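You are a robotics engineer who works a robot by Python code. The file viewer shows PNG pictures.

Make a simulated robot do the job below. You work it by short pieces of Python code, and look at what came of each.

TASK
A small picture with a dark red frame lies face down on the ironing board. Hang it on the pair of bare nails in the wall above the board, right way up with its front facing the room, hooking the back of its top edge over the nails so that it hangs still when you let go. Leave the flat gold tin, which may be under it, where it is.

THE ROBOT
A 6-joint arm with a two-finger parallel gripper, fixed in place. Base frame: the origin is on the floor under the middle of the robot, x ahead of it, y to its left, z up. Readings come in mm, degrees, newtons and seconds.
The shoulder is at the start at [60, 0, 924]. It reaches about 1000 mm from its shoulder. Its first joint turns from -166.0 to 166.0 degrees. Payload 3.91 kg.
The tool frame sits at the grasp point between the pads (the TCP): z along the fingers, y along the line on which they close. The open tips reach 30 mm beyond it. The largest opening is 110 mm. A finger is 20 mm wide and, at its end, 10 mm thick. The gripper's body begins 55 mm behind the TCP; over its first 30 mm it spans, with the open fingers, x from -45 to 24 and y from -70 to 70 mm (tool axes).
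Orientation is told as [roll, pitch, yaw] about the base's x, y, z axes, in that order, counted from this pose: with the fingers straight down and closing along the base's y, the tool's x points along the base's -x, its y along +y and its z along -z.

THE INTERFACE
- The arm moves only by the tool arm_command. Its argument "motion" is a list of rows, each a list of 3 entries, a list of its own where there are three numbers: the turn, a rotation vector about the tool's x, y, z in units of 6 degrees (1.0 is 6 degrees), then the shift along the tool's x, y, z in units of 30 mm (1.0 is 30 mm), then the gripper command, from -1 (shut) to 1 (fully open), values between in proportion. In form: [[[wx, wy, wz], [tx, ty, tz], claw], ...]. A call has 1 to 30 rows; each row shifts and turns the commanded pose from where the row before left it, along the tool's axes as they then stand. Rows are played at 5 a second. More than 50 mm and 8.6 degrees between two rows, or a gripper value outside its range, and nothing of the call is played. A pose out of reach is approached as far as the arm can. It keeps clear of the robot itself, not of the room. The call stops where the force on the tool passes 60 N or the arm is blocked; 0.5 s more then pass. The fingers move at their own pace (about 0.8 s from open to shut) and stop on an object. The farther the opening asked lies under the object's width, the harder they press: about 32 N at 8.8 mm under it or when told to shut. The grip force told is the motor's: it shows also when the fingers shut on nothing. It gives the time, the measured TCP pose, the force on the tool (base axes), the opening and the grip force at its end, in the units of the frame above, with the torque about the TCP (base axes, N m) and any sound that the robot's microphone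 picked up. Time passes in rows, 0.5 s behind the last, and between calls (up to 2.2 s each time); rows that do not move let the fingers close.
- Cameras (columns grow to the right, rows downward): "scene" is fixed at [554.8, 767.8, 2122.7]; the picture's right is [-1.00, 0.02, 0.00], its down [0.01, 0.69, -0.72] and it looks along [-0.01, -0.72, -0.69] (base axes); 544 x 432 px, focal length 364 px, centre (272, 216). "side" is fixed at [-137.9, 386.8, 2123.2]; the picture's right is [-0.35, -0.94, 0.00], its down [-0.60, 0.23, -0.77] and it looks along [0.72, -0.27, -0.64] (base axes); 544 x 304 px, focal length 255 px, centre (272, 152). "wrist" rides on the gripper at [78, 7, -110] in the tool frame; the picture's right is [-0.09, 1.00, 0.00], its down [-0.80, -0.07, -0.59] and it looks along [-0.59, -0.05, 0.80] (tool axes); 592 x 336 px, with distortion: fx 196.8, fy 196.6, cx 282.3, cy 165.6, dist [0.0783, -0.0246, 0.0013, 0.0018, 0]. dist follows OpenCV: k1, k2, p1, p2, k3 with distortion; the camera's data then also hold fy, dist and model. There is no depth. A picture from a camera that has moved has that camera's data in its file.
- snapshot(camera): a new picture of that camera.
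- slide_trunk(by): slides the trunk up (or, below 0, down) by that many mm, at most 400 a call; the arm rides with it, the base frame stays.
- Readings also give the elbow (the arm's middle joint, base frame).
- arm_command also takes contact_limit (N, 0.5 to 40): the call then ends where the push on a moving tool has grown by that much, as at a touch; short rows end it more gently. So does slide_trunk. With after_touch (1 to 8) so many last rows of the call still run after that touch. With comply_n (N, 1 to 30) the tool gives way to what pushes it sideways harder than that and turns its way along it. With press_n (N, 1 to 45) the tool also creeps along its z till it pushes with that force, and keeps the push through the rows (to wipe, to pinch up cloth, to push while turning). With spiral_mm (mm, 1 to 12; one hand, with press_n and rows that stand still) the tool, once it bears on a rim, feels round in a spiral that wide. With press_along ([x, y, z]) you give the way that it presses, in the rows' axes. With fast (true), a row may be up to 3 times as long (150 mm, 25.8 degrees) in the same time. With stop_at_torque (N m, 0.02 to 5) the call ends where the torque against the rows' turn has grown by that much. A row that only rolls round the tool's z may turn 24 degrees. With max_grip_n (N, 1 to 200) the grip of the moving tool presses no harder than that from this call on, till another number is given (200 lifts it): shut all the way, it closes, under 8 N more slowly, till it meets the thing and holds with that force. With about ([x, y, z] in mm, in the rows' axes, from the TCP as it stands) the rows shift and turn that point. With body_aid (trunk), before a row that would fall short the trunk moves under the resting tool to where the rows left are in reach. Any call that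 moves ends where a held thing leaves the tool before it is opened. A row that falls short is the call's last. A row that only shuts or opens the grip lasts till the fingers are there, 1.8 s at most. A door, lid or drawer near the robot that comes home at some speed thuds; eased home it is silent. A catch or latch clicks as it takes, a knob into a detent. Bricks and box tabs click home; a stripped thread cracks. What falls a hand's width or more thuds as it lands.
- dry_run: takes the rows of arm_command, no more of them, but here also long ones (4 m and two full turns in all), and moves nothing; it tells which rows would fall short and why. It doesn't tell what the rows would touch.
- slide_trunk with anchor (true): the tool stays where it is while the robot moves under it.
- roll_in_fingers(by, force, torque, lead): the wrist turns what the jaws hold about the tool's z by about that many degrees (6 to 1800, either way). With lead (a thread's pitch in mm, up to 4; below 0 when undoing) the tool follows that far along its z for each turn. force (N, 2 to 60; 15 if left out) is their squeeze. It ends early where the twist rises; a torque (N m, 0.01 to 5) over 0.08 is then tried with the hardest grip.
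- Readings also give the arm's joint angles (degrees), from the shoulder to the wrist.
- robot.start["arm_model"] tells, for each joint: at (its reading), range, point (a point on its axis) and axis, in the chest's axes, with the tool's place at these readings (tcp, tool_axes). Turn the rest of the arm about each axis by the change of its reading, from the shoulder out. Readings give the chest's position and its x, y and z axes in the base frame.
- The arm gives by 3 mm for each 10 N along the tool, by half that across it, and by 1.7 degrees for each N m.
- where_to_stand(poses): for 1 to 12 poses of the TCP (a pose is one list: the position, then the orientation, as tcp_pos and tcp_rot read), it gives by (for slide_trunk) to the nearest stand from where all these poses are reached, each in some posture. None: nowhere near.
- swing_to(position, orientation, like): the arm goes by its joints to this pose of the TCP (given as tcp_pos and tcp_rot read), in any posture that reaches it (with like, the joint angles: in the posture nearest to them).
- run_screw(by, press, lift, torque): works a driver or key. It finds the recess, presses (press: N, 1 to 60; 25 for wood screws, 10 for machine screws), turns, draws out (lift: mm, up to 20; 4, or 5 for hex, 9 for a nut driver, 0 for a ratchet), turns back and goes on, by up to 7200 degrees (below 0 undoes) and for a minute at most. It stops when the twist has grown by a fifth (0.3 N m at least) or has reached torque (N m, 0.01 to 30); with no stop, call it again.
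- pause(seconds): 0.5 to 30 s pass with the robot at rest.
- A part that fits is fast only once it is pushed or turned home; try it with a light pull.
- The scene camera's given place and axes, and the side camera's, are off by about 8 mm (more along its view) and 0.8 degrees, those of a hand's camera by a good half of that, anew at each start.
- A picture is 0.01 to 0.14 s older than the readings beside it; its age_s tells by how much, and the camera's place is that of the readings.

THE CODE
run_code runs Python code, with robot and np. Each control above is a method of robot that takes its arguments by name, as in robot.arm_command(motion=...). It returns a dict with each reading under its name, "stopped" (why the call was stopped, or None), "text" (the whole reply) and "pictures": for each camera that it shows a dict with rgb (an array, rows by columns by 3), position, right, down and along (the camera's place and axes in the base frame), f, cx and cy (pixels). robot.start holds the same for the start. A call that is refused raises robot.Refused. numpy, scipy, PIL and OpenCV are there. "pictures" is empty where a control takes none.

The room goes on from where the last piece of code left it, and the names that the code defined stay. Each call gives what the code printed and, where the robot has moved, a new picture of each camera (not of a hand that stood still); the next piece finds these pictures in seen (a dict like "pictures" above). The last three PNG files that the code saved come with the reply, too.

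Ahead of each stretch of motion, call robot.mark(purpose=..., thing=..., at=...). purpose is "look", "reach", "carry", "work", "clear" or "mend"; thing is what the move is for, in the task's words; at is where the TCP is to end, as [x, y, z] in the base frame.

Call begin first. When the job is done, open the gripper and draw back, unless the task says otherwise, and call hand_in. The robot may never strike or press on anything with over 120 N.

Request:
begin()

```text
The code runs in /workdir/runs/start0.
clock: 0.0
tcp_pos: [282.9, -197.0, 1249.4]
tcp_rot: [0.0, 0.0, 0.0]
wrist_force: [0.2, 0.0, -0.8]
wrist_torque: [0.01, 0.04, 0.0]
finger_gap: 110.1
finger_force: 0.1
joint angles: [28.9, -1.1, 0.0, 67.0, 0.0, 114.0, -28.8]
elbow: [6.3, 23.6, 1353.4]
trunk travel left (down, up): [-339.0, 201.0]
chest position: [0.7, 0.2, 923.9]
chest axes: [[1.0, 0.0, 0.0001], [0.0, 1.0, 0.0003], [-0.0001, -0.0003, 1.0]]
at 0 s; pictures: scene, wrist, side
```

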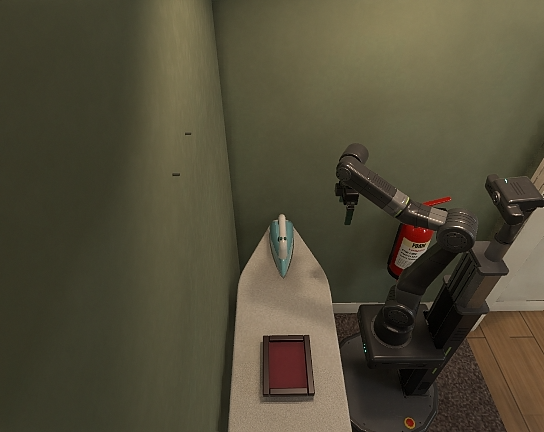

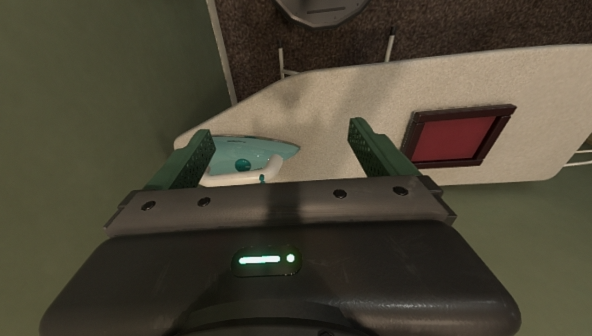

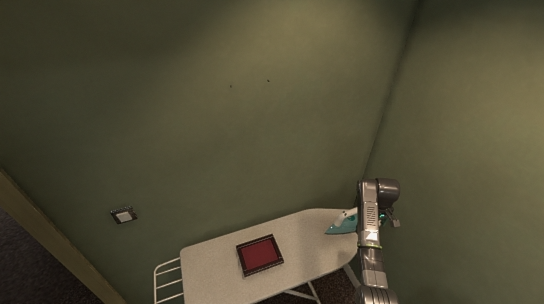

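```python
import numpy as np, cv2
from PIL import Image
S=robot.start
print({k:v for k,v in S.items() if k not in('pictures','text')})
for n,p in S['pictures'].items():
    print(n,{k:v for k,v in p.items() if k!='rgb'})
def crop(p,box,s,name):
    im=Image.fromarray(p['rgb'] if isinstance(p,dict) else p).crop(box)
    im=im.resize((im.width*s,im.height*s),Image.BICUBIC); im.save(name)
P0=S['pictures']
crop(P0['scene'],(240,310,340,420),8,'a.png')
crop(P0['side'],(220,220,300,290),10,'b.png')
crop(P0['wrist'],(390,90,530,180),7,'c.png')
```

```text
{'stopped': None, 'clock': 0.0, 'tcp_pos': [282.9, -197.0, 1249.4], 'tcp_rot': [0.0, 0.0, 0.0], 'wrist_force': [0.2, 0.0, -0.8], 'wrist_torque': [0.01, 0.04, 0.0], 'finger_gap': 110.1, 'finger_force': 0.1, 'joint angles': [28.9, -1.1, 0.0, 67.0, 0.0, 114.0, -28.8], 'elbow': [6.3, 23.6, 1353.4], 'trunk travel left (down, up)': [-339.0, 201.0], 'chest position': [0.7, 0.2, 923.9], 'chest axes': [[1.0, 0.0, 0.0001], [0.0, 1.0, 0.0003], [-0.0001, -0.0003, 1.0]], 'arm_model': {'at': [28.87, -1.06, 0.0, 67.02, 0.0, 114.03, -28.82], 'range': [[-164.0, 164.0], [-84.0, 118.0], [0.0, 0.0], [2.0, 152.0], [-164.0, 164.0], [-115.0, 115.0], [-172.0, 172.0]], 'point': [[60.1, 0.2, -179.9], [60.1, 0.3, 0.1], [58.0, 1.5, 129.1], [9.4, 28.4, 429.1], [119.4, -32.2, 430.4], [283.7, -197.1, 530.1], [283.7, -197.2, 460.1]], 'axis': [[-0.0001, -0.0003, -1.0], [0.4828, 0.8757, -0.0003], [0.0, 0.0, 0.0], [0.4828, 0.8757, -0.0003], [0.7998, -0.4408, 0.4075], [0.4828, 0.8757, -0.0003], [0.0, -0.0003, -1.0]], 'slides': [False, False, False, False, False, False, False], 'tcp': [283.7, -197.2, 325.1], 'tool_axes': [[-1.0, 0.0008, 0.0], [0.0008, 1.0, -0.0003], [0.0, -0.0003, -1.0]]}}
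scene {'position': array([ 554.8,  767.8, 2122.7]), 'right': array([-0.9999,  0.017 ,  0.    ]), 'down': array([ 0.0117,  0.6912, -0.7226]), 'along': array([-0.0123, -0.7224, -0.6913]), 'f': 364.3, 'cx': 272.0, 'cy': 216.0, 'age_s': 0.088}
wrist {'position': array([ 204.3, -191.6, 1358.5]), 'right': array([0.0902, 0.9959, 0.0016]), 'down': array([ 0.8011, -0.0735,  0.594 ]), 'along': array([ 0.5917, -0.0522, -0.8044]), 'f': 196.8, 'cx': 282.3, 'cy': 165.6, 'fy': 196.6, 'dist': array([ 0.0783, -0.0246,  0.0013,  0.0018,  0.    ]), 'model': 'radial', 'age_s': 0.028}
side {'position': array([-137.9,  386.8, 2123.2]), 'right': array([-0.3533, -0.9355,  0.    ]), 'down': array([-0.6015,  0.2272, -0.7659]), 'along': array([ 0.7165, -0.2706, -0.643 ]), 'f': 254.6, 'cx': 272.0, 'cy': 152.0, 'age_s': 0.05}
at 0 s; pictures: a.png, b.png, c.png
```

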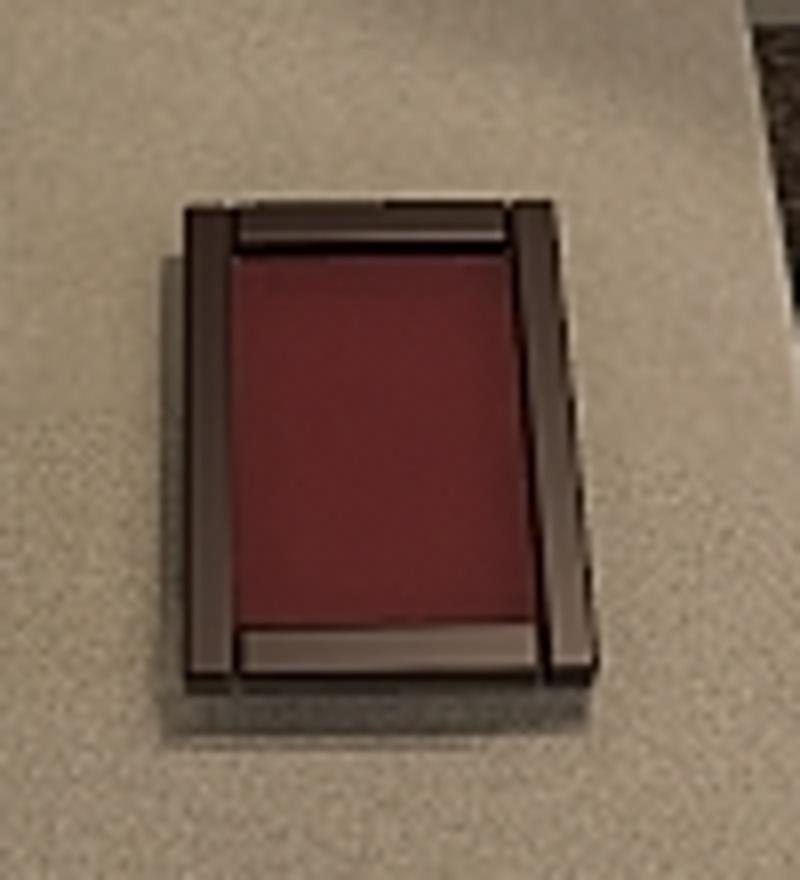

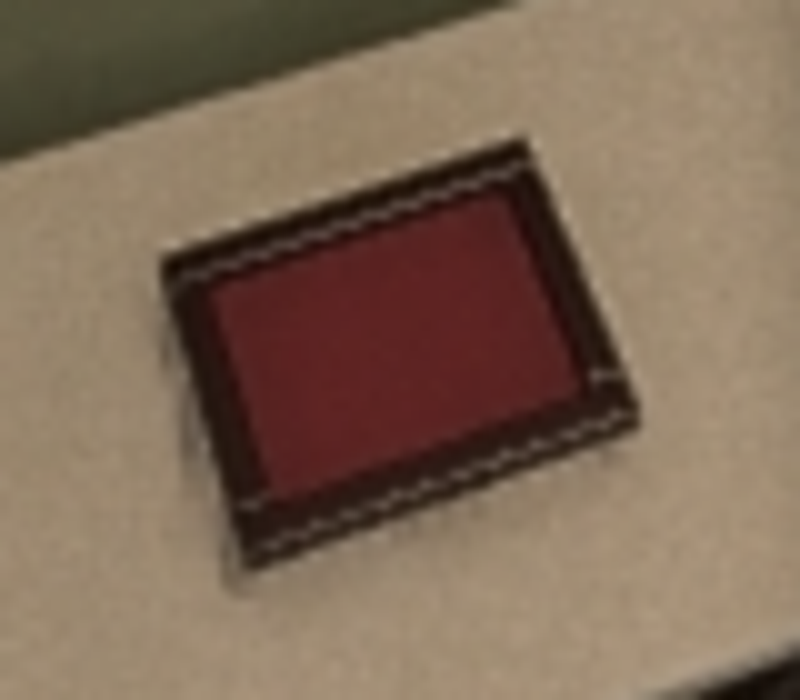

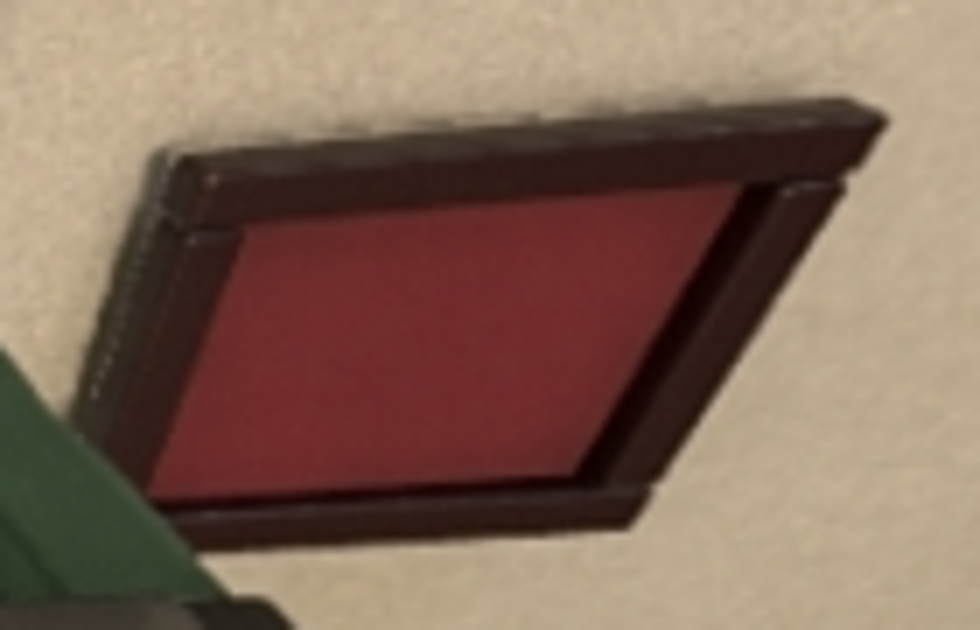

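```python
def ray(p,u,v):
    if 'dist' in p:
        K=np.array([[p['f'],0,p['cx']],[0,p['fy'],p['cy']],[0,0,1]])
        x,y=cv2.undistortPointsIter(np.array([[[u,v]]],float),K,np.array(p['dist'],float),None,None,(3,100,1e-10))[0,0]
    else: x,y=(u-p['cx'])/p['f'],(v-p['cy'])/p['f']
    d=np.array(p['right'])*x+np.array(p['down'])*y+np.array(p['along'])
    return np.array(p['position'],float),d/np.linalg.norm(d)
def proj(p,X):
    X=np.atleast_2d(np.array(X,float))-np.array(p['position'])
    c=np.stack([X@np.array(p['right']),X@np.array(p['down']),X@np.array(p['along'])],1)
    if 'dist' in p:
        K=np.array([[p['f'],0,p['cx']],[0,p['fy'],p['cy']],[0,0,1]])
        return cv2.projectPoints(c,np.zeros(3),np.zeros(3),K,np.array(p['dist'],float))[0][:,0]
    return c[:,:2]/c[:,2:]*p['f']+[p['cx'],p['cy']]
def tri(obs):
    A=np.zeros((3,3));b=np.zeros(3)
    for p,u,v in obs:
        o,d=ray(p,u,v);M=np.eye(3)-np.outer(d,d);A+=M;b+=M@o
    X=np.linalg.solve(A,b)
    return X,[np.round(proj(p,X)[0]-[u,v],1).tolist() for p,u,v in obs]
def onplane(p,u,v,z,ax=2):
    o,d=ray(p,u,v);return o+d*(z-o[ax])/d[ax]
np.set_printoptions(precision=1,suppress=True)
sc=lambda x,y:(P0['scene'],240+x/8-.5,310+y/8-.5)
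sd=lambda x,y:(P0['side'],220+x/10-.5,220+y/10-.5)
wr=lambda x,y:(P0['wrist'],390+x/7-.5,90+y/7-.5)
print('+x-y',tri([sc(186,207),sd(527,138)]))
print('+x+y',tri([sc(186,675),sd(160,260)]),tri([sc(186,675),sd(160,260),wr(632,528)]))
print('-x+y',tri([sc(598,665),sd(238,555)]),tri([sc(598,665),sd(238,555),wr(888,120)]))
print('-x-y',tri([sc(555,202),sd(640,410)]),tri([sc(555,202),sd(640,410),wr(208,178)]))
crop(P0['scene'],(160,120,210,190),14,'a.png')
crop(P0['side'],(220,68,280,98),16,'b.png')
crop(P0['scene'],(200,190,380,432),4,'c.png')
```

```text
+x-y (array([577.8, 116.6, 908.9]), [[-0.2, -0.5], [-0.2, 0.3]])
+x+y (array([577.5, 318.8, 910.8]), [[-0.2, -0.5], [-0.2, 0.3]]) (array([581.3, 316. , 903.7]), [[-1.4, -0.6], [0.2, 0.2], [1.7, -1.1]])
-x+y (array([414. , 322.2, 921.3]), [[-0.2, -0.3], [-0.2, 0.2]]) (array([418.4, 317.4, 905.6]), [[-2.1, 0.0], [0.8, 0.5], [3.4, -1.5]])
-x-y (array([413.2, 120.5, 916.8]), [[-0.4, -0.7], [-0.3, 0.5]]) (array([416.9, 114.5, 905. ]), [[-1.8, -0.6], [0.4, 0.6], [2.2, -1.4]])
at 0 s; pictures: a.png, b.png, c.png
```

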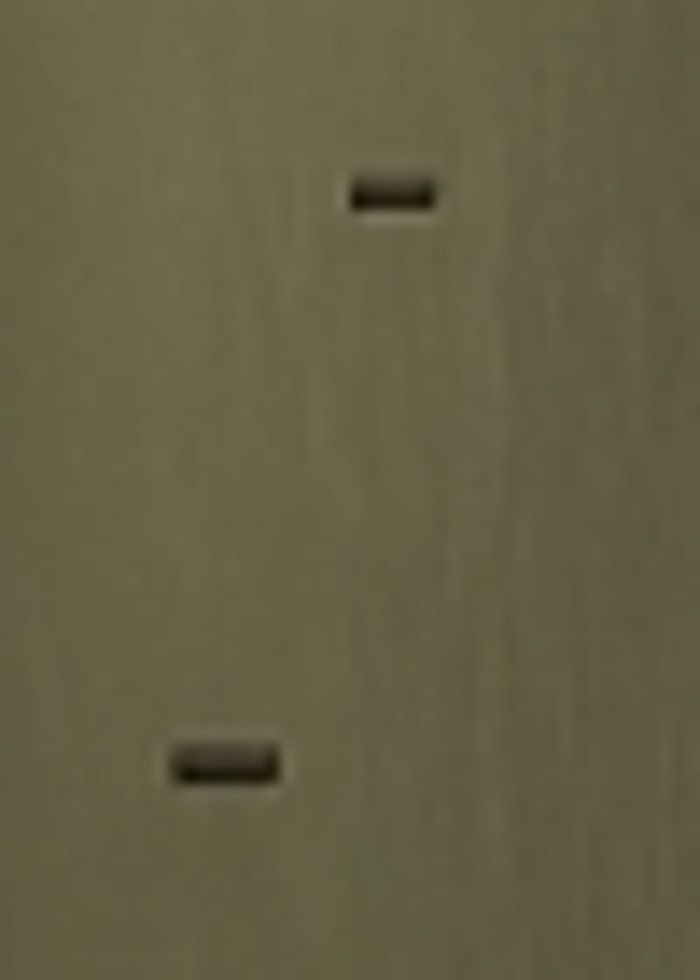

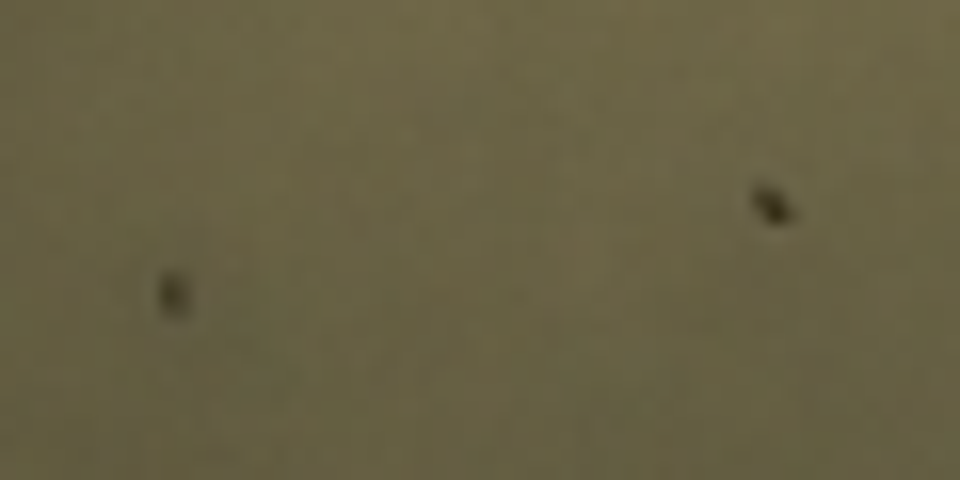

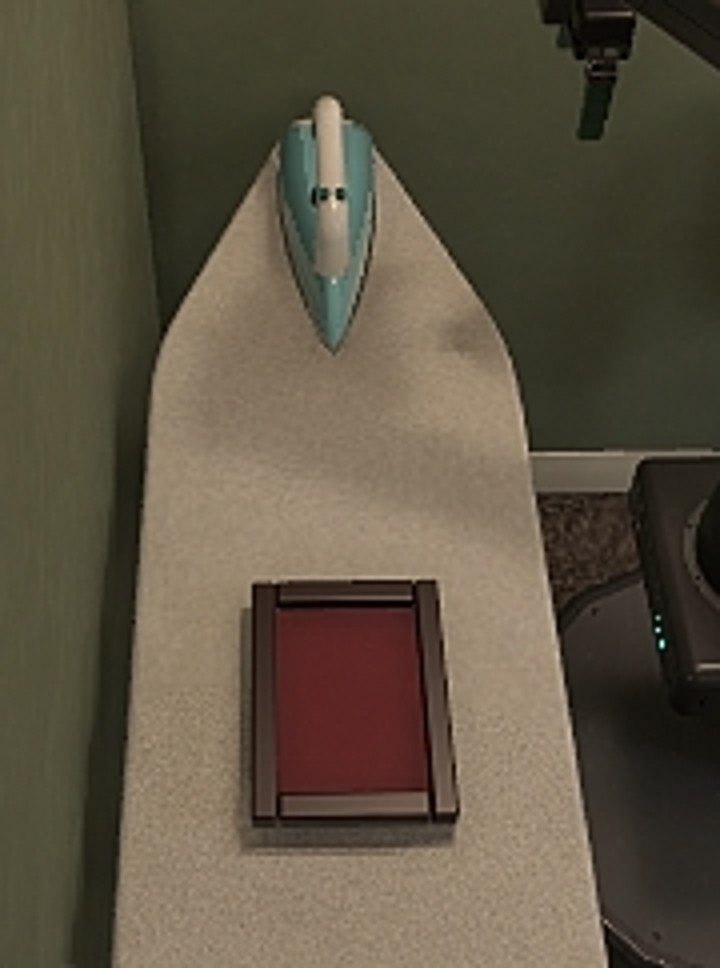

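```python
s2=lambda x,y:(P0['scene'],160+x/14-.5,120+y/14-.5)
d2=lambda x,y:(P0['side'],220+x/16-.5,68+y/16-.5)
N1=tri([s2(393,195),d2(772,206)]);N2=tri([s2(226,766),d2(174,295)])
print(N1,N2,np.linalg.norm(N1[0]-N2[0]))
for a in [(350,195),(436,195)]: print(onplane(*s2(*a),N1[0][2]))
for a in [(172,766),(280,766)]: print(onplane(*s2(*a),N2[0][2]))
# iron tip
print('iron tip',tri([(P0['scene'],200+333/4-.5,190+352/4-.5),(P0['side'],324.5,232.5),(P0['wrist'],300,148)]))
crop(P0['side'],(140,170,420,304),4,'a.png')
crop(P0['wrist'],(150,0,592,220),3,'b.png')
crop(P0['scene'],(300,120,544,432),4,'c.png')
```

```text
(array([ 724. ,   78.4, 1710.3]), [[0.1, 0.2], [0.0, -0.1]]) (array([ 724.3,  223.1, 1711.5]), [[-0.0, 0.0], [0.0, -0.0]]) 144.73849930462626
[ 730.8   77.4 1710.3]
[ 717.7   77.7 1710.3]
[ 731.5  222.9 1711.5]
[ 717.2  223.1 1711.5]
iron tip (array([ 497.8, -163.9,  877.3]), [[-1.0, -0.9], [0.1, 0.4], [1.1, -1.0]])
at 0 s; pictures: a.png, b.png, c.png
```

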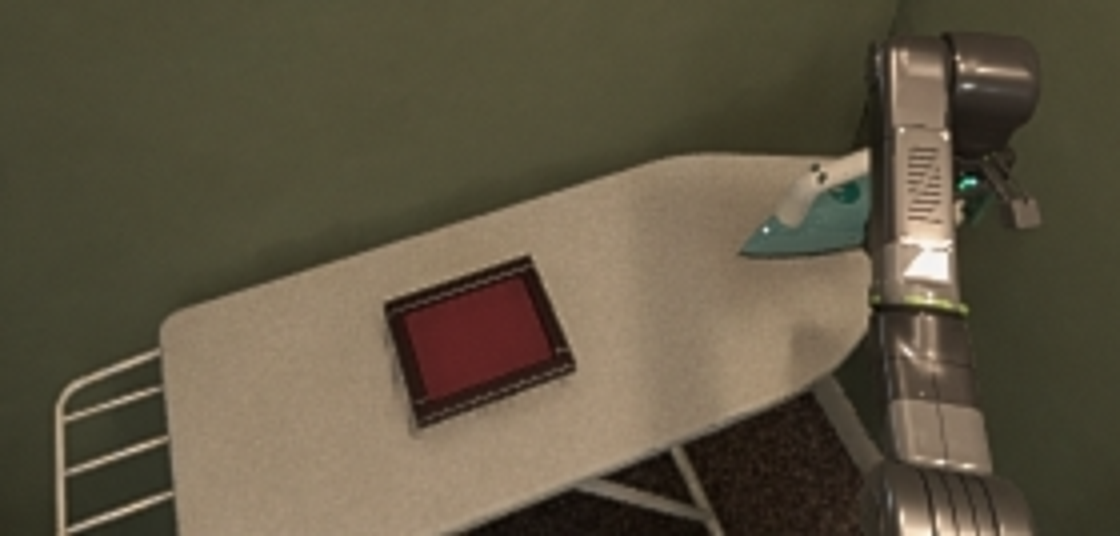

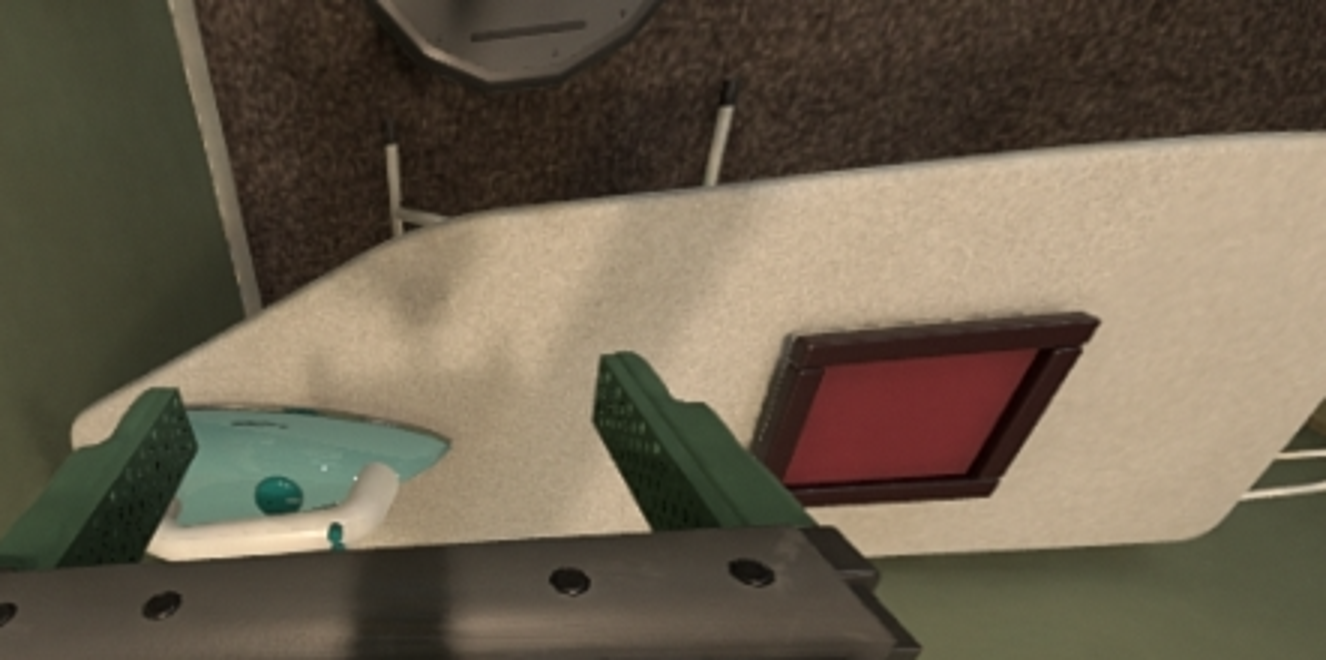

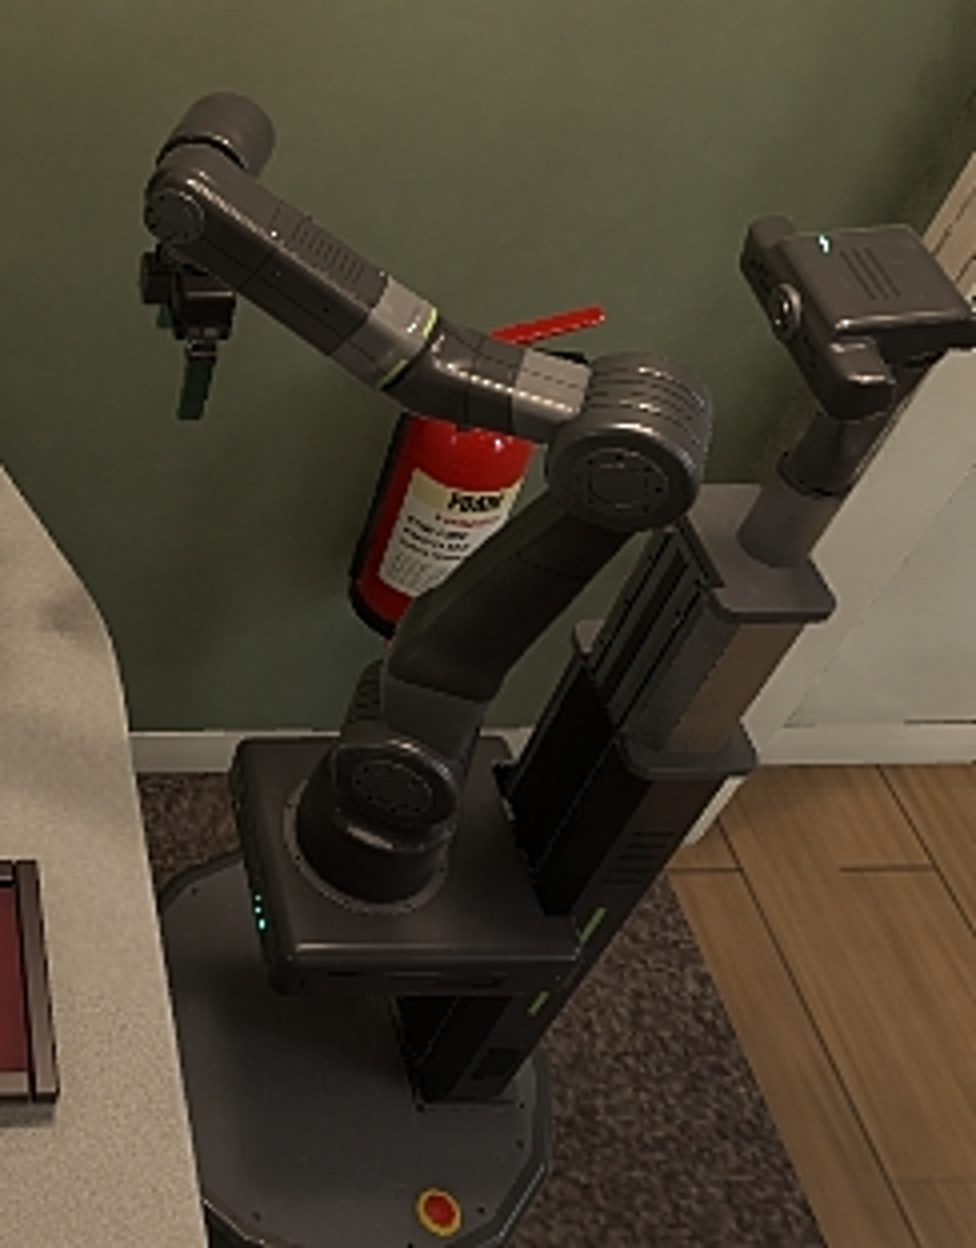

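```python
from scipy.spatial.transform import Rotation as Rot, Slerp
from scipy.optimize import least_squares
R0=np.diag([-1.,1,-1])
def R_of(rpy): return Rot.from_euler('xyz',rpy,degrees=True).as_matrix()@R0
def rpy_of(R): return Rot.from_matrix(R@R0.T).as_euler('xyz',degrees=True)
AM=S['arm_model']
def fk(q,chest=np.array([0.7,0.2,923.9])):
    T=np.eye(4);pts=[]
    for i in range(7):
        p=np.array(AM['point'][i]);a=np.array(AM['axis'][i])
        pts.append(T[:3,:3]@p+T[:3,3]+chest)
        if np.linalg.norm(a)<.5: continue
        R=Rot.from_rotvec(a/np.linalg.norm(a)*np.radians(q[i]-AM['at'][i])).as_matrix()
        M=np.eye(4);M[:3,:3]=R;M[:3,3]=p-R@p;T=T@M
    return T[:3,:3]@np.array(AM['tcp'])+T[:3,3]+chest,T[:3,:3]@np.array(AM['tool_axes']).T,np.array(pts)
def ik(p,R,q0,chest=np.array([0.7,0.2,923.9])):
    idx=[0,1,3,4,5,6]
    def f(x):
        q=np.zeros(7);q[idx]=x;a,b,_=fk(q,chest)
        return np.r_[a-p,300*Rot.from_matrix(b@R.T).as_rotvec()]
    r=least_squares(f,np.array(q0,float)[idx]);q=np.zeros(7);q[idx]=r.x
    return q,np.linalg.norm(r.fun)
def Rtool(elev,camside,yaw=0):
    e=np.radians(elev);z=np.array([np.cos(e),0,np.sin(e)]);x=np.array([0,camside,0.]);y=np.cross(z,x)
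    return Rot.from_euler('z',yaw,degrees=True).as_matrix()@np.stack([x,y,z],1)
q0=S['joint angles']
for cs in (1,-1):
    Rg=Rtool(-30,cs);q=q0
    sl=Slerp([0,1],Rot.from_matrix([R0,Rg]))
    for t in np.linspace(0,1,9):
        p=np.array(S['tcp_pos'])*(1-t)+t*np.array([370,218,930])
        q,e=ik(p,sl(t).as_matrix(),q);print(cs,p,q,round(e,1))
    q,e=ik(np.array([405,218,905]),Rg,q);print(q,e)
    Rh=Rtool(67,-cs)
    print('hang',ik(np.array([650,150,1575]),Rh,[-15,40,0,40,0,-20,90*cs]))
    print(robot.where_to_stand(poses=[[370,218,930]+list(rpy_of(Rg)),[405,218,905]+list(rpy_of(Rg)),[650,150,1575]+list(rpy_of(Rh))])['text'])
for v in (300,350,400,430):
    row=P0['scene']['rgb'][v].astype(float).sum(1)
    g=np.diff(row);l=220+np.argmax(g[220:245])+.5;r=320+np.argmin(g[320:360])+.5
    print(v,l,r,onplane(P0['scene'],l,v,872),onplane(P0['scene'],r,v,872))
crop(P0['wrist'],(0,90,592,336),3,'a.png')
crop(P0['scene'],(320,135,400,235),10,'b.png')
crop(P0['side'],(345,170,415,250),12,'c.png')
```

```text
1 [ 282.9 -197.  1249.4] [ 29.   -1.2   0.   67.1   0.  114.1 -29. ] 0.0
1 [ 293.8 -145.1 1209.5] [ 24.1  -6.6   0.   76.8   7.7 106.1 -11.5] 0.0
1 [ 304.7  -93.2 1169.6] [ 17.2 -12.1   0.   86.9  12.9  94.8   5.5] 0.0
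1 [ 315.6  -41.4 1129.6] [  6.5 -17.5   0.   97.5  14.3  80.   24.4] 0.0
1 [ 326.4   10.5 1089.7] [-10.4 -21.8   0.  109.    8.4  61.4  50.1] 0.0
1 [ 337.3   62.4 1049.8] [-31.9 -22.3   0.  122.  -12.8  41.8  91.3] 0.0
1 [ 348.2  114.2 1009.9] [-43.4 -14.3   0.  134.5 -54.1  27.4 150. ] 0.0
1 [359.1 166.1 969.9] [ -43.8    0.3    0.   138.9 -101.6   29.9  211. ] 0.0
1 [370. 218. 930.] [ -54.3   17.5    0.   135.9 -108.    47.7  240.6] 0.0
[ -45.5   23.8    0.   133.6 -120.8   46.   247.6] 2.2895780980257936e-11
hang (array([-23.3,  29.3,   0. ,  40.8,  11.7, -49.4, 240.7]), np.float64(5.073287124157193e-13))
by: 100.0
-1 [ 282.9 -197.  1249.4] [ 29.   -1.2   0.   67.1   0.  114.1 -29. ] 0.0
-1 [ 293.8 -145.1 1209.5] [ 15.8  -9.3   0.   80.5  -3.4 101.2 -26.8] 0.0
-1 [ 304.7  -93.2 1169.6] [ -1.  -15.7   0.   92.9  -9.5  89.4 -20.4] 0.0
-1 [ 315.6  -41.4 1129.6] [-19.9 -19.6   0.  104.3 -18.7  79.3 -10. ] 0.0
-1 [ 326.4   10.5 1089.7] [-37.2 -19.7   0.  114.7 -29.8  70.8   2.1] 0.0
-1 [ 337.3   62.4 1049.8] [-49.5 -15.4   0.  123.6 -42.3  62.2  14. ] 0.0
-1 [ 348.2  114.2 1009.9] [-55.8  -7.    0.  130.7 -58.6  53.   27.2] 0.0
-1 [359.1 166.1 969.9] [-56.2   4.6   0.  135.3 -82.2  46.4  44.2] 0.0
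-1 [370. 218. 930.] [ -54.2   17.5    0.   135.9 -108.    47.6   60.6] 0.0
[ -45.5   23.8    0.   133.6 -120.7   46.    67.6] 1.9301147625444496e-11
hang (array([-23.3,  29.3,   0. ,  40.8,  11.7, -49.4,  60.7]), np.float64(7.002171566752489e-13))
by: 100.0
300 236.5 331.5 [682.8 -55.4 872. ] [302.7 -48.9 872. ]
350 233.5 339.5 [682.4 153.7 872. ] [302.2 160.1 872. ]
400 229.5 346.5 [685.4 323.4 872. ] [305.1 329.9 872. ]
430 227.5 351.5 [685.6 410.8 872. ] [304.1 417.3 872. ]
at 0 s; pictures: scene, wrist, side, a.png, b.png, c.png
```

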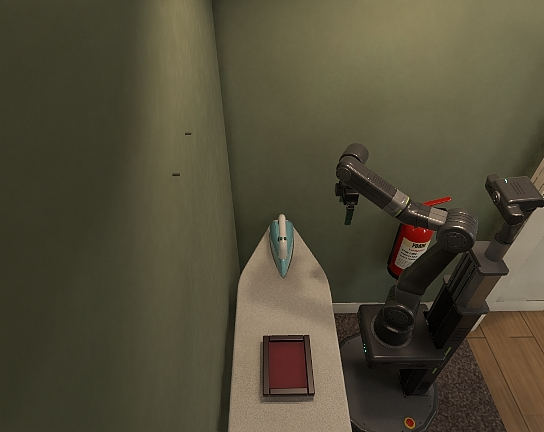

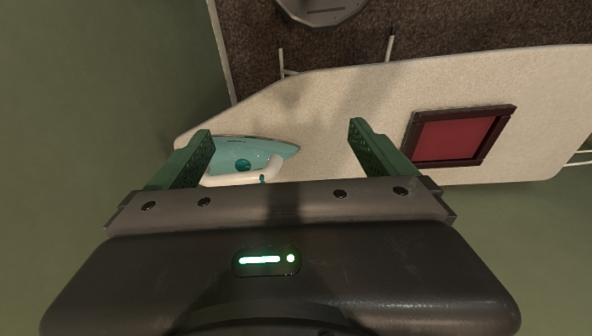

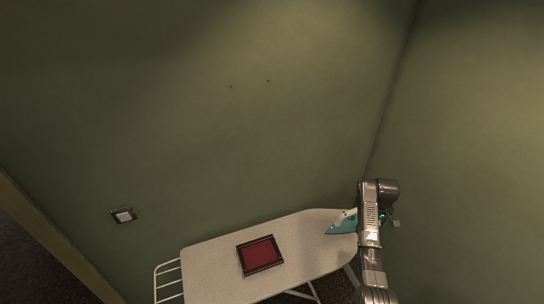

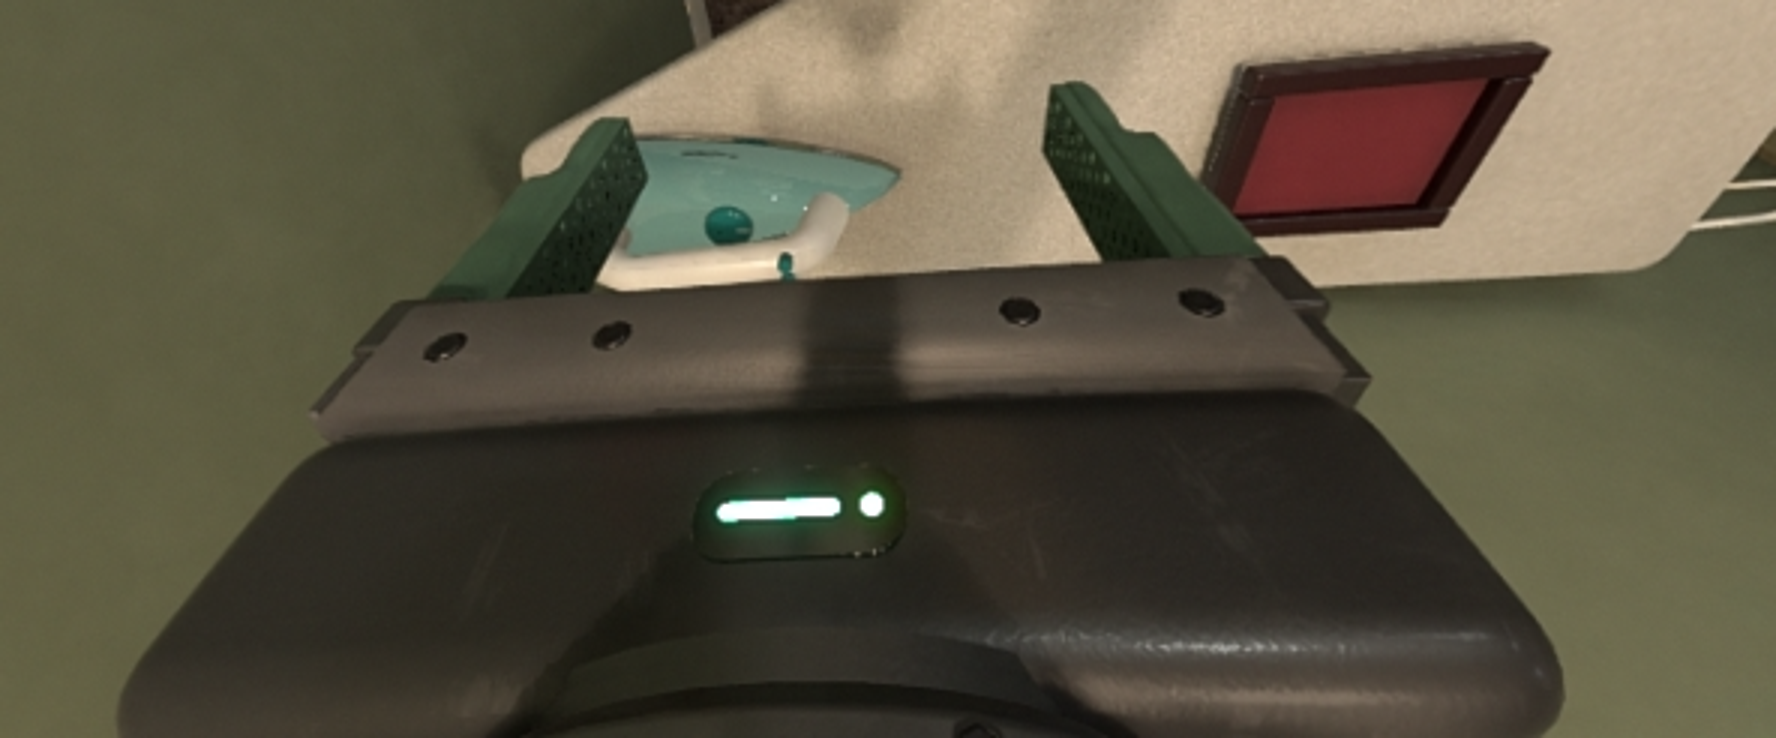

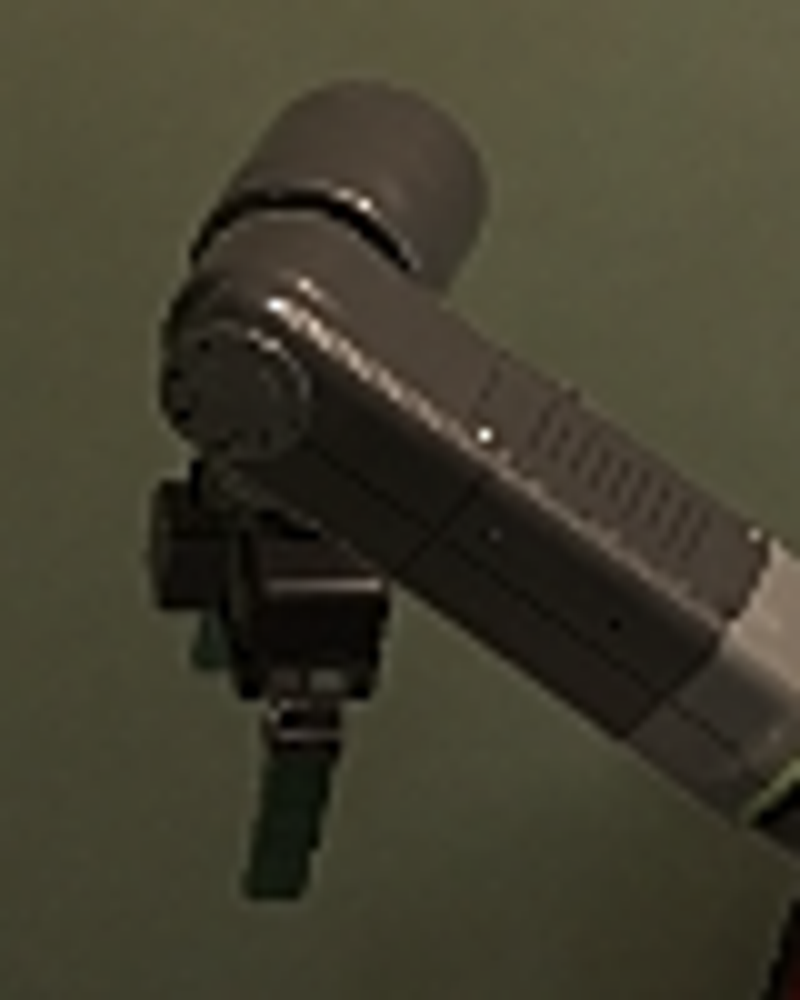

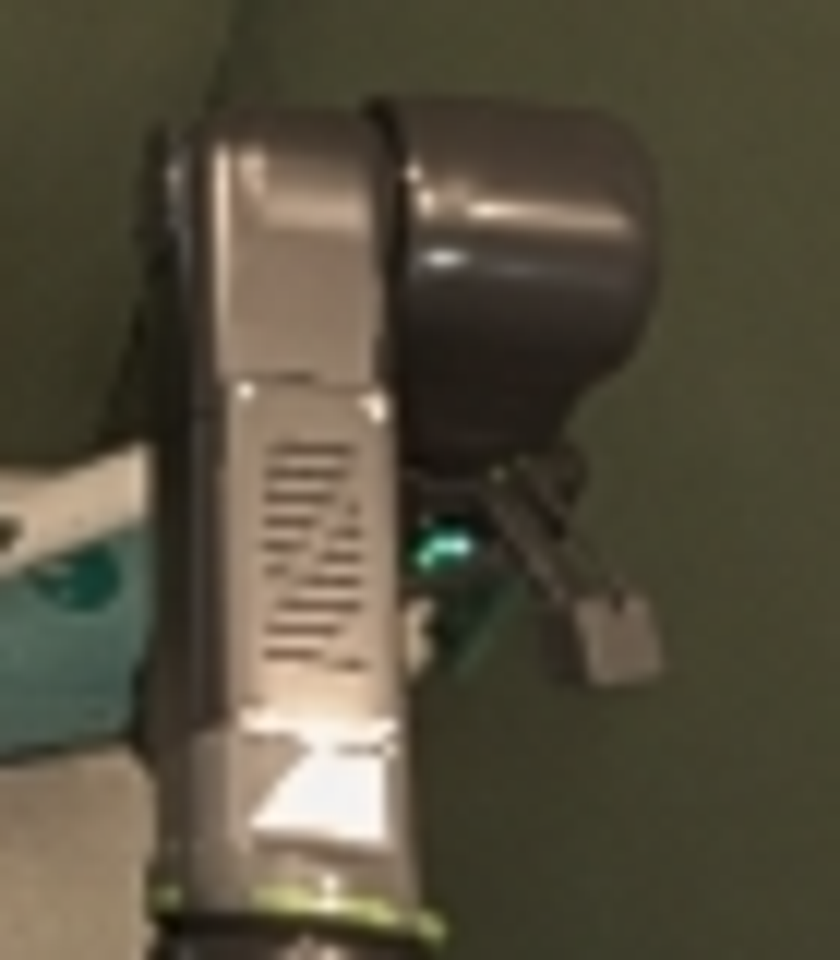

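```python
ST=dict(S)
def pose(r=None):
    r=r or ST; return np.array(r['tcp_pos'],float),R_of(r['tcp_rot'])
def rows_from(poses,grips,start=None):
    p,R=start or pose();rows=[]
    if np.isscalar(grips): grips=[grips]*len(poses)
    for (p2,R2),g in zip(poses,grips):
        rows.append([(Rot.from_matrix(R.T@R2).as_rotvec(degrees=True)/6).tolist(),(R.T@(p2-p)/30).tolist(),float(g)]);p,R=p2,R2
    return rows
def ease(n,a=.25):
    t=(np.arange(n)+.5)/n;w=np.minimum(1,np.minimum(t,1-t)/a+.15) if a>0 else np.ones(n);return np.cumsum(w)/w.sum()
def line(A,B,n,a=.25):
    sl=Slerp([0,1],Rot.from_matrix([A[1],B[1]]))
    return [(np.array(A[0])*(1-t)+np.array(B[0])*t,sl(min(t,1)).as_matrix()) for t in ease(n,a)]
def go(rows,**k):
    global ST
    ST=robot.arm_command(motion=rows,**k);print(ST['text']);return ST
def totool(pic,r):
    p,R=pose(r);d=dict(pic)
    d['position']=R.T@(np.array(pic['position'])-p)
    for k in('right','down','along'): d[k]=R.T@np.array(pic[k])
    return d
WT=totool(P0['wrist'],S);print(WT['position'])
for n,(u,v),x in [('Ltip in',(628,119),10),('Ltip out',(600,119),10),('Ltip in far',(647,178),-10),('Rtip in',(1052,86),10),('Rtip out',(1083,83),10),('Rtip in far',(1044,150),-10),('R step',(1155,133),10),('R root',(1262,256),10),('rail R',(1283,256),12),('rail L',(395,303),12),('rail R2',(1370,377),14),('body R',(1350,397),22),('body R2',(1560,690),22),('body L',(320,450),22),('body L2',(120,720),22)]:
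    print(n,onplane(WT,u/3-.5,90+v/3-.5,x,0))
for P_,R_ in [([350,218,965],Rtool(-10,-1)),([415,218,940],Rtool(-8,-1)),([660,150,1575],Rtool(70,1)),([660,150,1600],Rtool(70,1))]:
    print(P_,robot.where_to_stand(poses=[P_+list(rpy_of(R_))])['text'])
B=(np.array([335,190,1030.]),Rtool(-28,-1))
print(robot.dry_run(motion=rows_from(line(pose(),B,20)+line(B,(np.array([355,218,955.]),Rtool(-8,-1)),6)+[(np.array([415,218,942.]),Rtool(-8,-1))],1))['text'])
```

```text
[  78.6    5.4 -109.1]
Ltip in [ 10.  -62.4  43.3]
Ltip out [ 10.  -70.8  44.8]
Ltip in far [-10.  -63.5  44.5]
Rtip in [10.  53.7 41.2]
Rtip out [10.  61.7 41.2]
Rtip in far [-10.   54.2  42.4]
R step [10.  67.9 11.5]
R root [ 10.   67.  -31.7]
rail R [ 12.   68.1 -34.3]
rail L [ 12.  -80.4 -30.6]
rail R2 [ 14.   63.1 -59.4]
body R [ 22.   52.5 -68. ]
body R2 [ 22.   50.3 -92.8]
body L [ 22.  -60.4 -67.2]
body L2 [ 22.  -59.3 -91.9]
[350, 218, 965] by: 0.0
[415, 218, 940] by: 0.0
[660, 150, 1575] by: 200.0
[660, 150, 1600] by: 200.0
would fall short: row 6, 7, 8, 9, 10, 11, 12, 13, 14, 15, 16, 17, 18, 19, 20, 21, 22, 23, 24, 25, 26, 27 (row 6: the arm would meet the robot's body; short by 23.0 mm and 5.0 degrees; another posture of the arm reaches the last pose; with body_aid the robot looks for a place from which the rows are in reach)
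at 0 s; pictures: scene, wrist, side
```

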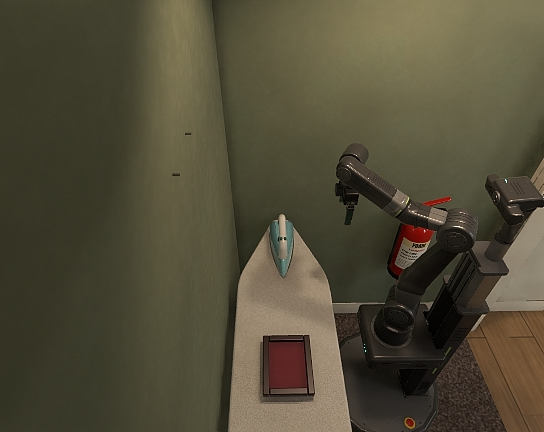

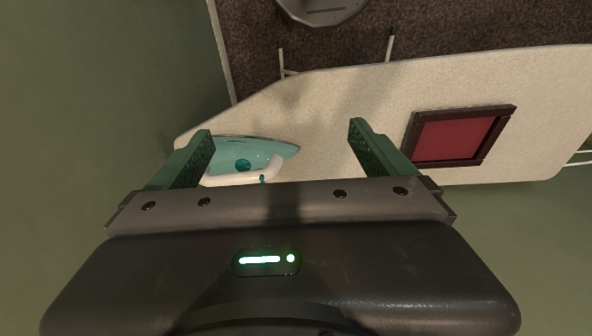

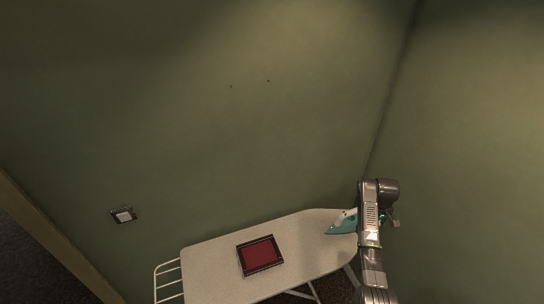

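```python
def jpath(qa,qb,n,chest,A=None,B=None,a=.25):
    out=[]
    pa,Ra,_=fk(qa,chest);pb,Rb,_=fk(qb,chest)
    for t in ease(n,a):
        p,R,_=fk(np.array(qa)*(1-t)+np.array(qb)*t,chest)
        R=Rot.from_matrix(R).as_matrix()
        if A is not None:
            p=p+(1-t)*(A[0]-pa)+t*(B[0]-pb)
            R=Rot.from_rotvec((1-t)*Rot.from_matrix(A[1]@Ra.T).as_rotvec()+t*Rot.from_matrix(B[1]@Rb.T).as_rotvec()).as_matrix()@R
        out.append((p,R))
    return out
ch=np.array(S['chest position'])
C=(np.array([350,218,975.]),Rtool(-8,-1))
qC,e=ik(*C,[-54,17,0,136,-108,47,60]);print(qC,e)
pathC=jpath(q0,qC,24,ch,pose(),C)
for p,R in pathC: print(p,R[:,2].round(2).tolist(),R[:,0].round(2).tolist())
G=(np.array([415,218,942.]),Rtool(-8,-1))
print(robot.dry_run(motion=rows_from(pathC+[G],1))['text'])
L=(np.array([430,218,1080.]),Rtool(-10,-1));qL,e=ik(*L,qC);print(qL)
H=(np.array([620,150,1580.]),Rtool(70,1))
for g in ([-23,29,0,40,11,-49,-120],[-23,29,0,40,-168,49,60]):
    qH,e=ik(*H,g);print(qH,e)
    pth=jpath(qL,qH,12,ch,L,H,0)
    for p,R in pth: print(p,R[:,2].round(2).tolist(),R[:,0].round(2).tolist())
    print(robot.dry_run(motion=rows_from(pathC[1::2]+[G,L]+pth+[(np.array([665,150,1590.]),H[1])],1))['text'])
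```

```text
[ -61.7   21.4    0.   140.3 -114.8   73.8   73.3] 2.8761888941589606e-13
[ 285.4 -197.2 1244.2] [-0.02, -0.01, -1.0] [-1.0, 0.01, 0.02]
[ 289.5 -197.3 1235.5] [-0.05, -0.04, -1.0] [-1.0, 0.03, 0.05]
[ 295.4 -197.  1223.8] [-0.1, -0.08, -0.99] [-0.99, 0.06, 0.1]
[ 303.  -196.  1209.7] [-0.16, -0.14, -0.98] [-0.99, 0.09, 0.14]
[ 312.5 -193.7 1193.9] [-0.21, -0.22, -0.95] [-0.97, 0.12, 0.19]
[ 323.7 -189.7 1178.5] [-0.26, -0.32, -0.91] [-0.96, 0.15, 0.22]
[ 335.6 -183.9 1165.3] [-0.29, -0.43, -0.86] [-0.96, 0.17, 0.24]
[ 348.6 -176.  1153.9] [-0.29, -0.54, -0.79] [-0.96, 0.17, 0.23]
[ 362.5 -165.4 1144.1] [-0.26, -0.64, -0.72] [-0.96, 0.16, 0.21]
[ 377.3 -151.8 1135.6] [-0.21, -0.74, -0.64] [-0.98, 0.12, 0.19]
[ 392.4 -134.6 1127.7] [-0.13, -0.82, -0.55] [-0.99, 0.06, 0.15]
[ 407.3 -113.5 1120.1] [-0.03, -0.88, -0.46] [-0.99, -0.03, 0.11]
[ 421.1  -88.3 1112.1] [0.09, -0.92, -0.38] [-0.99, -0.13, 0.08]
[ 432.8  -59.1 1103.3] [0.23, -0.93, -0.3] [-0.97, -0.25, 0.05]
[ 441.3  -26.2 1093.3] [0.37, -0.9, -0.23] [-0.92, -0.39, 0.02]
[ 445.7    9.9 1081.6] [0.52, -0.84, -0.17] [-0.85, -0.52, 0.0]
[ 444.8   48.1 1068.1] [0.65, -0.75, -0.12] [-0.75, -0.66, -0.01]
[ 437.9   87.2 1052.4] [0.77, -0.63, -0.09] [-0.63, -0.78, -0.01]
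[ 424.5  125.9 1034.7] [0.87, -0.48, -0.08] [-0.48, -0.88, -0.01]
[ 406.5  158.8 1017.1] [0.94, -0.34, -0.08] [-0.34, -0.94, -0.0]
[ 387.8  183.6 1001.7] [0.97, -0.21, -0.1] [-0.21, -0.98, -0.0]
[371.  200.9 989.3] [0.99, -0.11, -0.11] [-0.11, -0.99, -0.0]
[358.  212.  980.3] [0.99, -0.04, -0.13] [-0.04, -1.0, 0.0]
[350. 218. 975.] [0.99, 0.0, -0.14] [0.0, -1.0, -0.0]
every row is in reach
[ -46.6    7.4    0.   126.1 -115.4   52.3   48.3]
[ -24.2   26.4    0.    45.1   10.1  -53.6 -298.9] 1.8807787012578925e-09
[ 462.8  230.2 1080. ] [0.95, 0.0, -0.31] [0.1, -0.95, 0.29]
[ 492.3  249.  1087.1] [0.91, 0.07, -0.41] [0.29, -0.82, 0.5]
[ 519.9  272.4 1104.4] [0.87, 0.18, -0.46] [0.47, -0.61, 0.64]
[ 546.6  297.4 1133.9] [0.84, 0.32, -0.45] [0.54, -0.35, 0.76]
[ 572.2  319.5 1176.4] [0.81, 0.46, -0.36] [0.45, -0.1, 0.89]
[ 595.9  334.2 1230.9] [0.79, 0.57, -0.21] [0.19, 0.09, 0.98]
[ 616.   337.4 1294.6] [0.77, 0.64, -0.01] [-0.17, 0.22, 0.96]
[ 630.9  326.6 1363.1] [0.73, 0.64, 0.23] [-0.53, 0.32, 0.79]
[ 638.9  300.6 1431.1] [0.67, 0.57, 0.47] [-0.74, 0.46, 0.49]
[ 639.5  260.5 1493.2] [0.58, 0.43, 0.69] [-0.71, 0.68, 0.18]
[ 632.7  208.9 1544.1] [0.47, 0.24, 0.85] [-0.44, 0.9, -0.01]
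[ 620.  150. 1580.] [0.34, 0.0, 0.94] [-0.0, 1.0, 0.0]
would fall short: row 22, 23, 24, 25, 26, 27 (row 22: joint 6 at its end (1 is at the shoulder); short by 23.0 mm and 8.0 degrees; another posture of the arm reaches the last pose; with body_aid the robot looks for a place from which the rows are in reach)
[  -9.7   26.8    0.    47.  -175.9   54.1 -101.5] 5.736480018770978e-13
[ 462.7  234.2 1124.1] [1.0, 0.0, -0.06] [0.02, -0.98, 0.2]
[ 493.6  244.6 1169.7] [1.0, 0.0, 0.05] [-0.02, -0.91, 0.4]
[ 522.   249.7 1216.3] [0.99, -0.01, 0.17] [-0.11, -0.8, 0.59]
[ 547.3  249.8 1263.1] [0.96, -0.02, 0.28] [-0.23, -0.64, 0.73]
[ 569.2  245.7 1309.5] [0.92, -0.04, 0.39] [-0.37, -0.44, 0.82]
[ 587.3  238.  1354.9] [0.86, -0.05, 0.5] [-0.5, -0.19, 0.84]
[ 601.7  227.2 1398.7] [0.8, -0.06, 0.6] [-0.6, 0.08, 0.8]
[ 612.2  214.1 1440.5] [0.72, -0.07, 0.69] [-0.63, 0.35, 0.69]
[ 619.   199.3 1479.8] [0.63, -0.06, 0.77] [-0.59, 0.6, 0.53]
[ 622.3  183.4 1516.3] [0.54, -0.05, 0.84] [-0.47, 0.81, 0.35]
[ 622.5  166.8 1549.8] [0.44, -0.03, 0.9] [-0.26, 0.95, 0.16]
[ 620.  150. 1580.] [0.34, -0.0, 0.94] [-0.0, 1.0, 0.0]
would fall short: row 25, 26, 27 (row 25: joint 4 at its end (1 is at the shoulder); short by 31.0 mm and 16.0 degrees; another posture of the arm reaches the last pose; with body_aid the robot looks for a place from which the rows are in reach)
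at 0 s; pictures: scene, wrist, side
```

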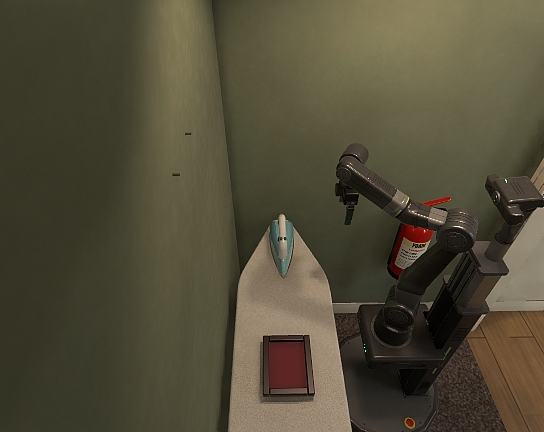

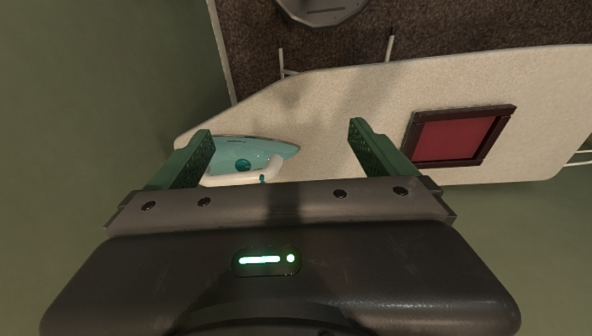

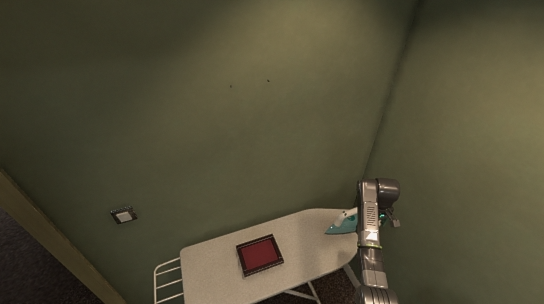

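```python
H=(np.array([600,150,1560.]),Rtool(70,1))
qH,e=ik(*H,[-23,29,0,40,11,-49,60]);print(qH,e)
pth=jpath(qL,qH,14,ch,L,H,0)
for p,R in pth:
    cs=np.array([p+R@[sx*101,0,sz*163] for sx in(-1,1) for sz in(0,1)])
    print(p,R[:,2].round(2).tolist(),R[:,0].round(2).tolist(),'maxx',cs[:,0].max().round(),'minz',cs[:,2].min().round())
print(robot.dry_run(motion=rows_from(pathC[1::2]+[G,L]+pth+[(np.array([665,150,1590.]),H[1])],1))['text'])
```

```text
[-25.2  23.3   0.   52.5   9.9 -58.   60.9] 6.946386720273296e-13
[ 455.6  227.2 1076.7] [0.95, 0.0, -0.3] [-0.05, -0.98, -0.17] maxx 616.0 minz 1011.0
[ 478.4  241.7 1078.6] [0.92, 0.05, -0.4] [-0.1, -0.93, -0.35] maxx 637.0 minz 979.0
[ 499.4  260.6 1087.6] [0.87, 0.14, -0.46] [-0.14, -0.84, -0.52] maxx 656.0 minz 959.0
[ 519.6  282.1 1105.4] [0.84, 0.26, -0.48] [-0.18, -0.71, -0.68] maxx 674.0 minz 958.0
[ 539.3  303.6 1133. ] [0.81, 0.38, -0.45] [-0.2, -0.54, -0.82] maxx 691.0 minz 977.0
[ 558.5  322.2 1170.4] [0.79, 0.5, -0.36] [-0.21, -0.33, -0.92] maxx 708.0 minz 1019.0
[ 576.6  334.8 1216.7] [0.77, 0.6, -0.22] [-0.2, -0.11, -0.97] maxx 722.0 minz 1082.0
[ 592.7  338.9 1270. ] [0.75, 0.66, -0.05] [-0.18, 0.13, -0.98] maxx 732.0 minz 1164.0
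[ 605.6  332.6 1327.5] [0.72, 0.68, 0.15] [-0.15, 0.36, -0.92] maxx 737.0 minz 1235.0
[ 614.3  315.  1385.9] [0.68, 0.64, 0.36] [-0.11, 0.57, -0.81] maxx 735.0 minz 1304.0
[ 618.2  286.2 1441.6] [0.62, 0.54, 0.57] [-0.06, 0.75, -0.65] maxx 726.0 minz 1376.0
[ 616.8  247.6 1491.1] [0.54, 0.4, 0.74] [-0.03, 0.89, -0.46] maxx 708.0 minz 1445.0
[ 610.5  201.2 1531.3] [0.45, 0.21, 0.87] [-0.01, 0.97, -0.23] maxx 685.0 minz 1508.0
[ 600.  150. 1560.] [0.34, -0.0, 0.94] [0.0, 1.0, 0.0] maxx 656.0 minz 1560.0
every row is in reach
at 0 s; pictures: scene, wrist, side
```

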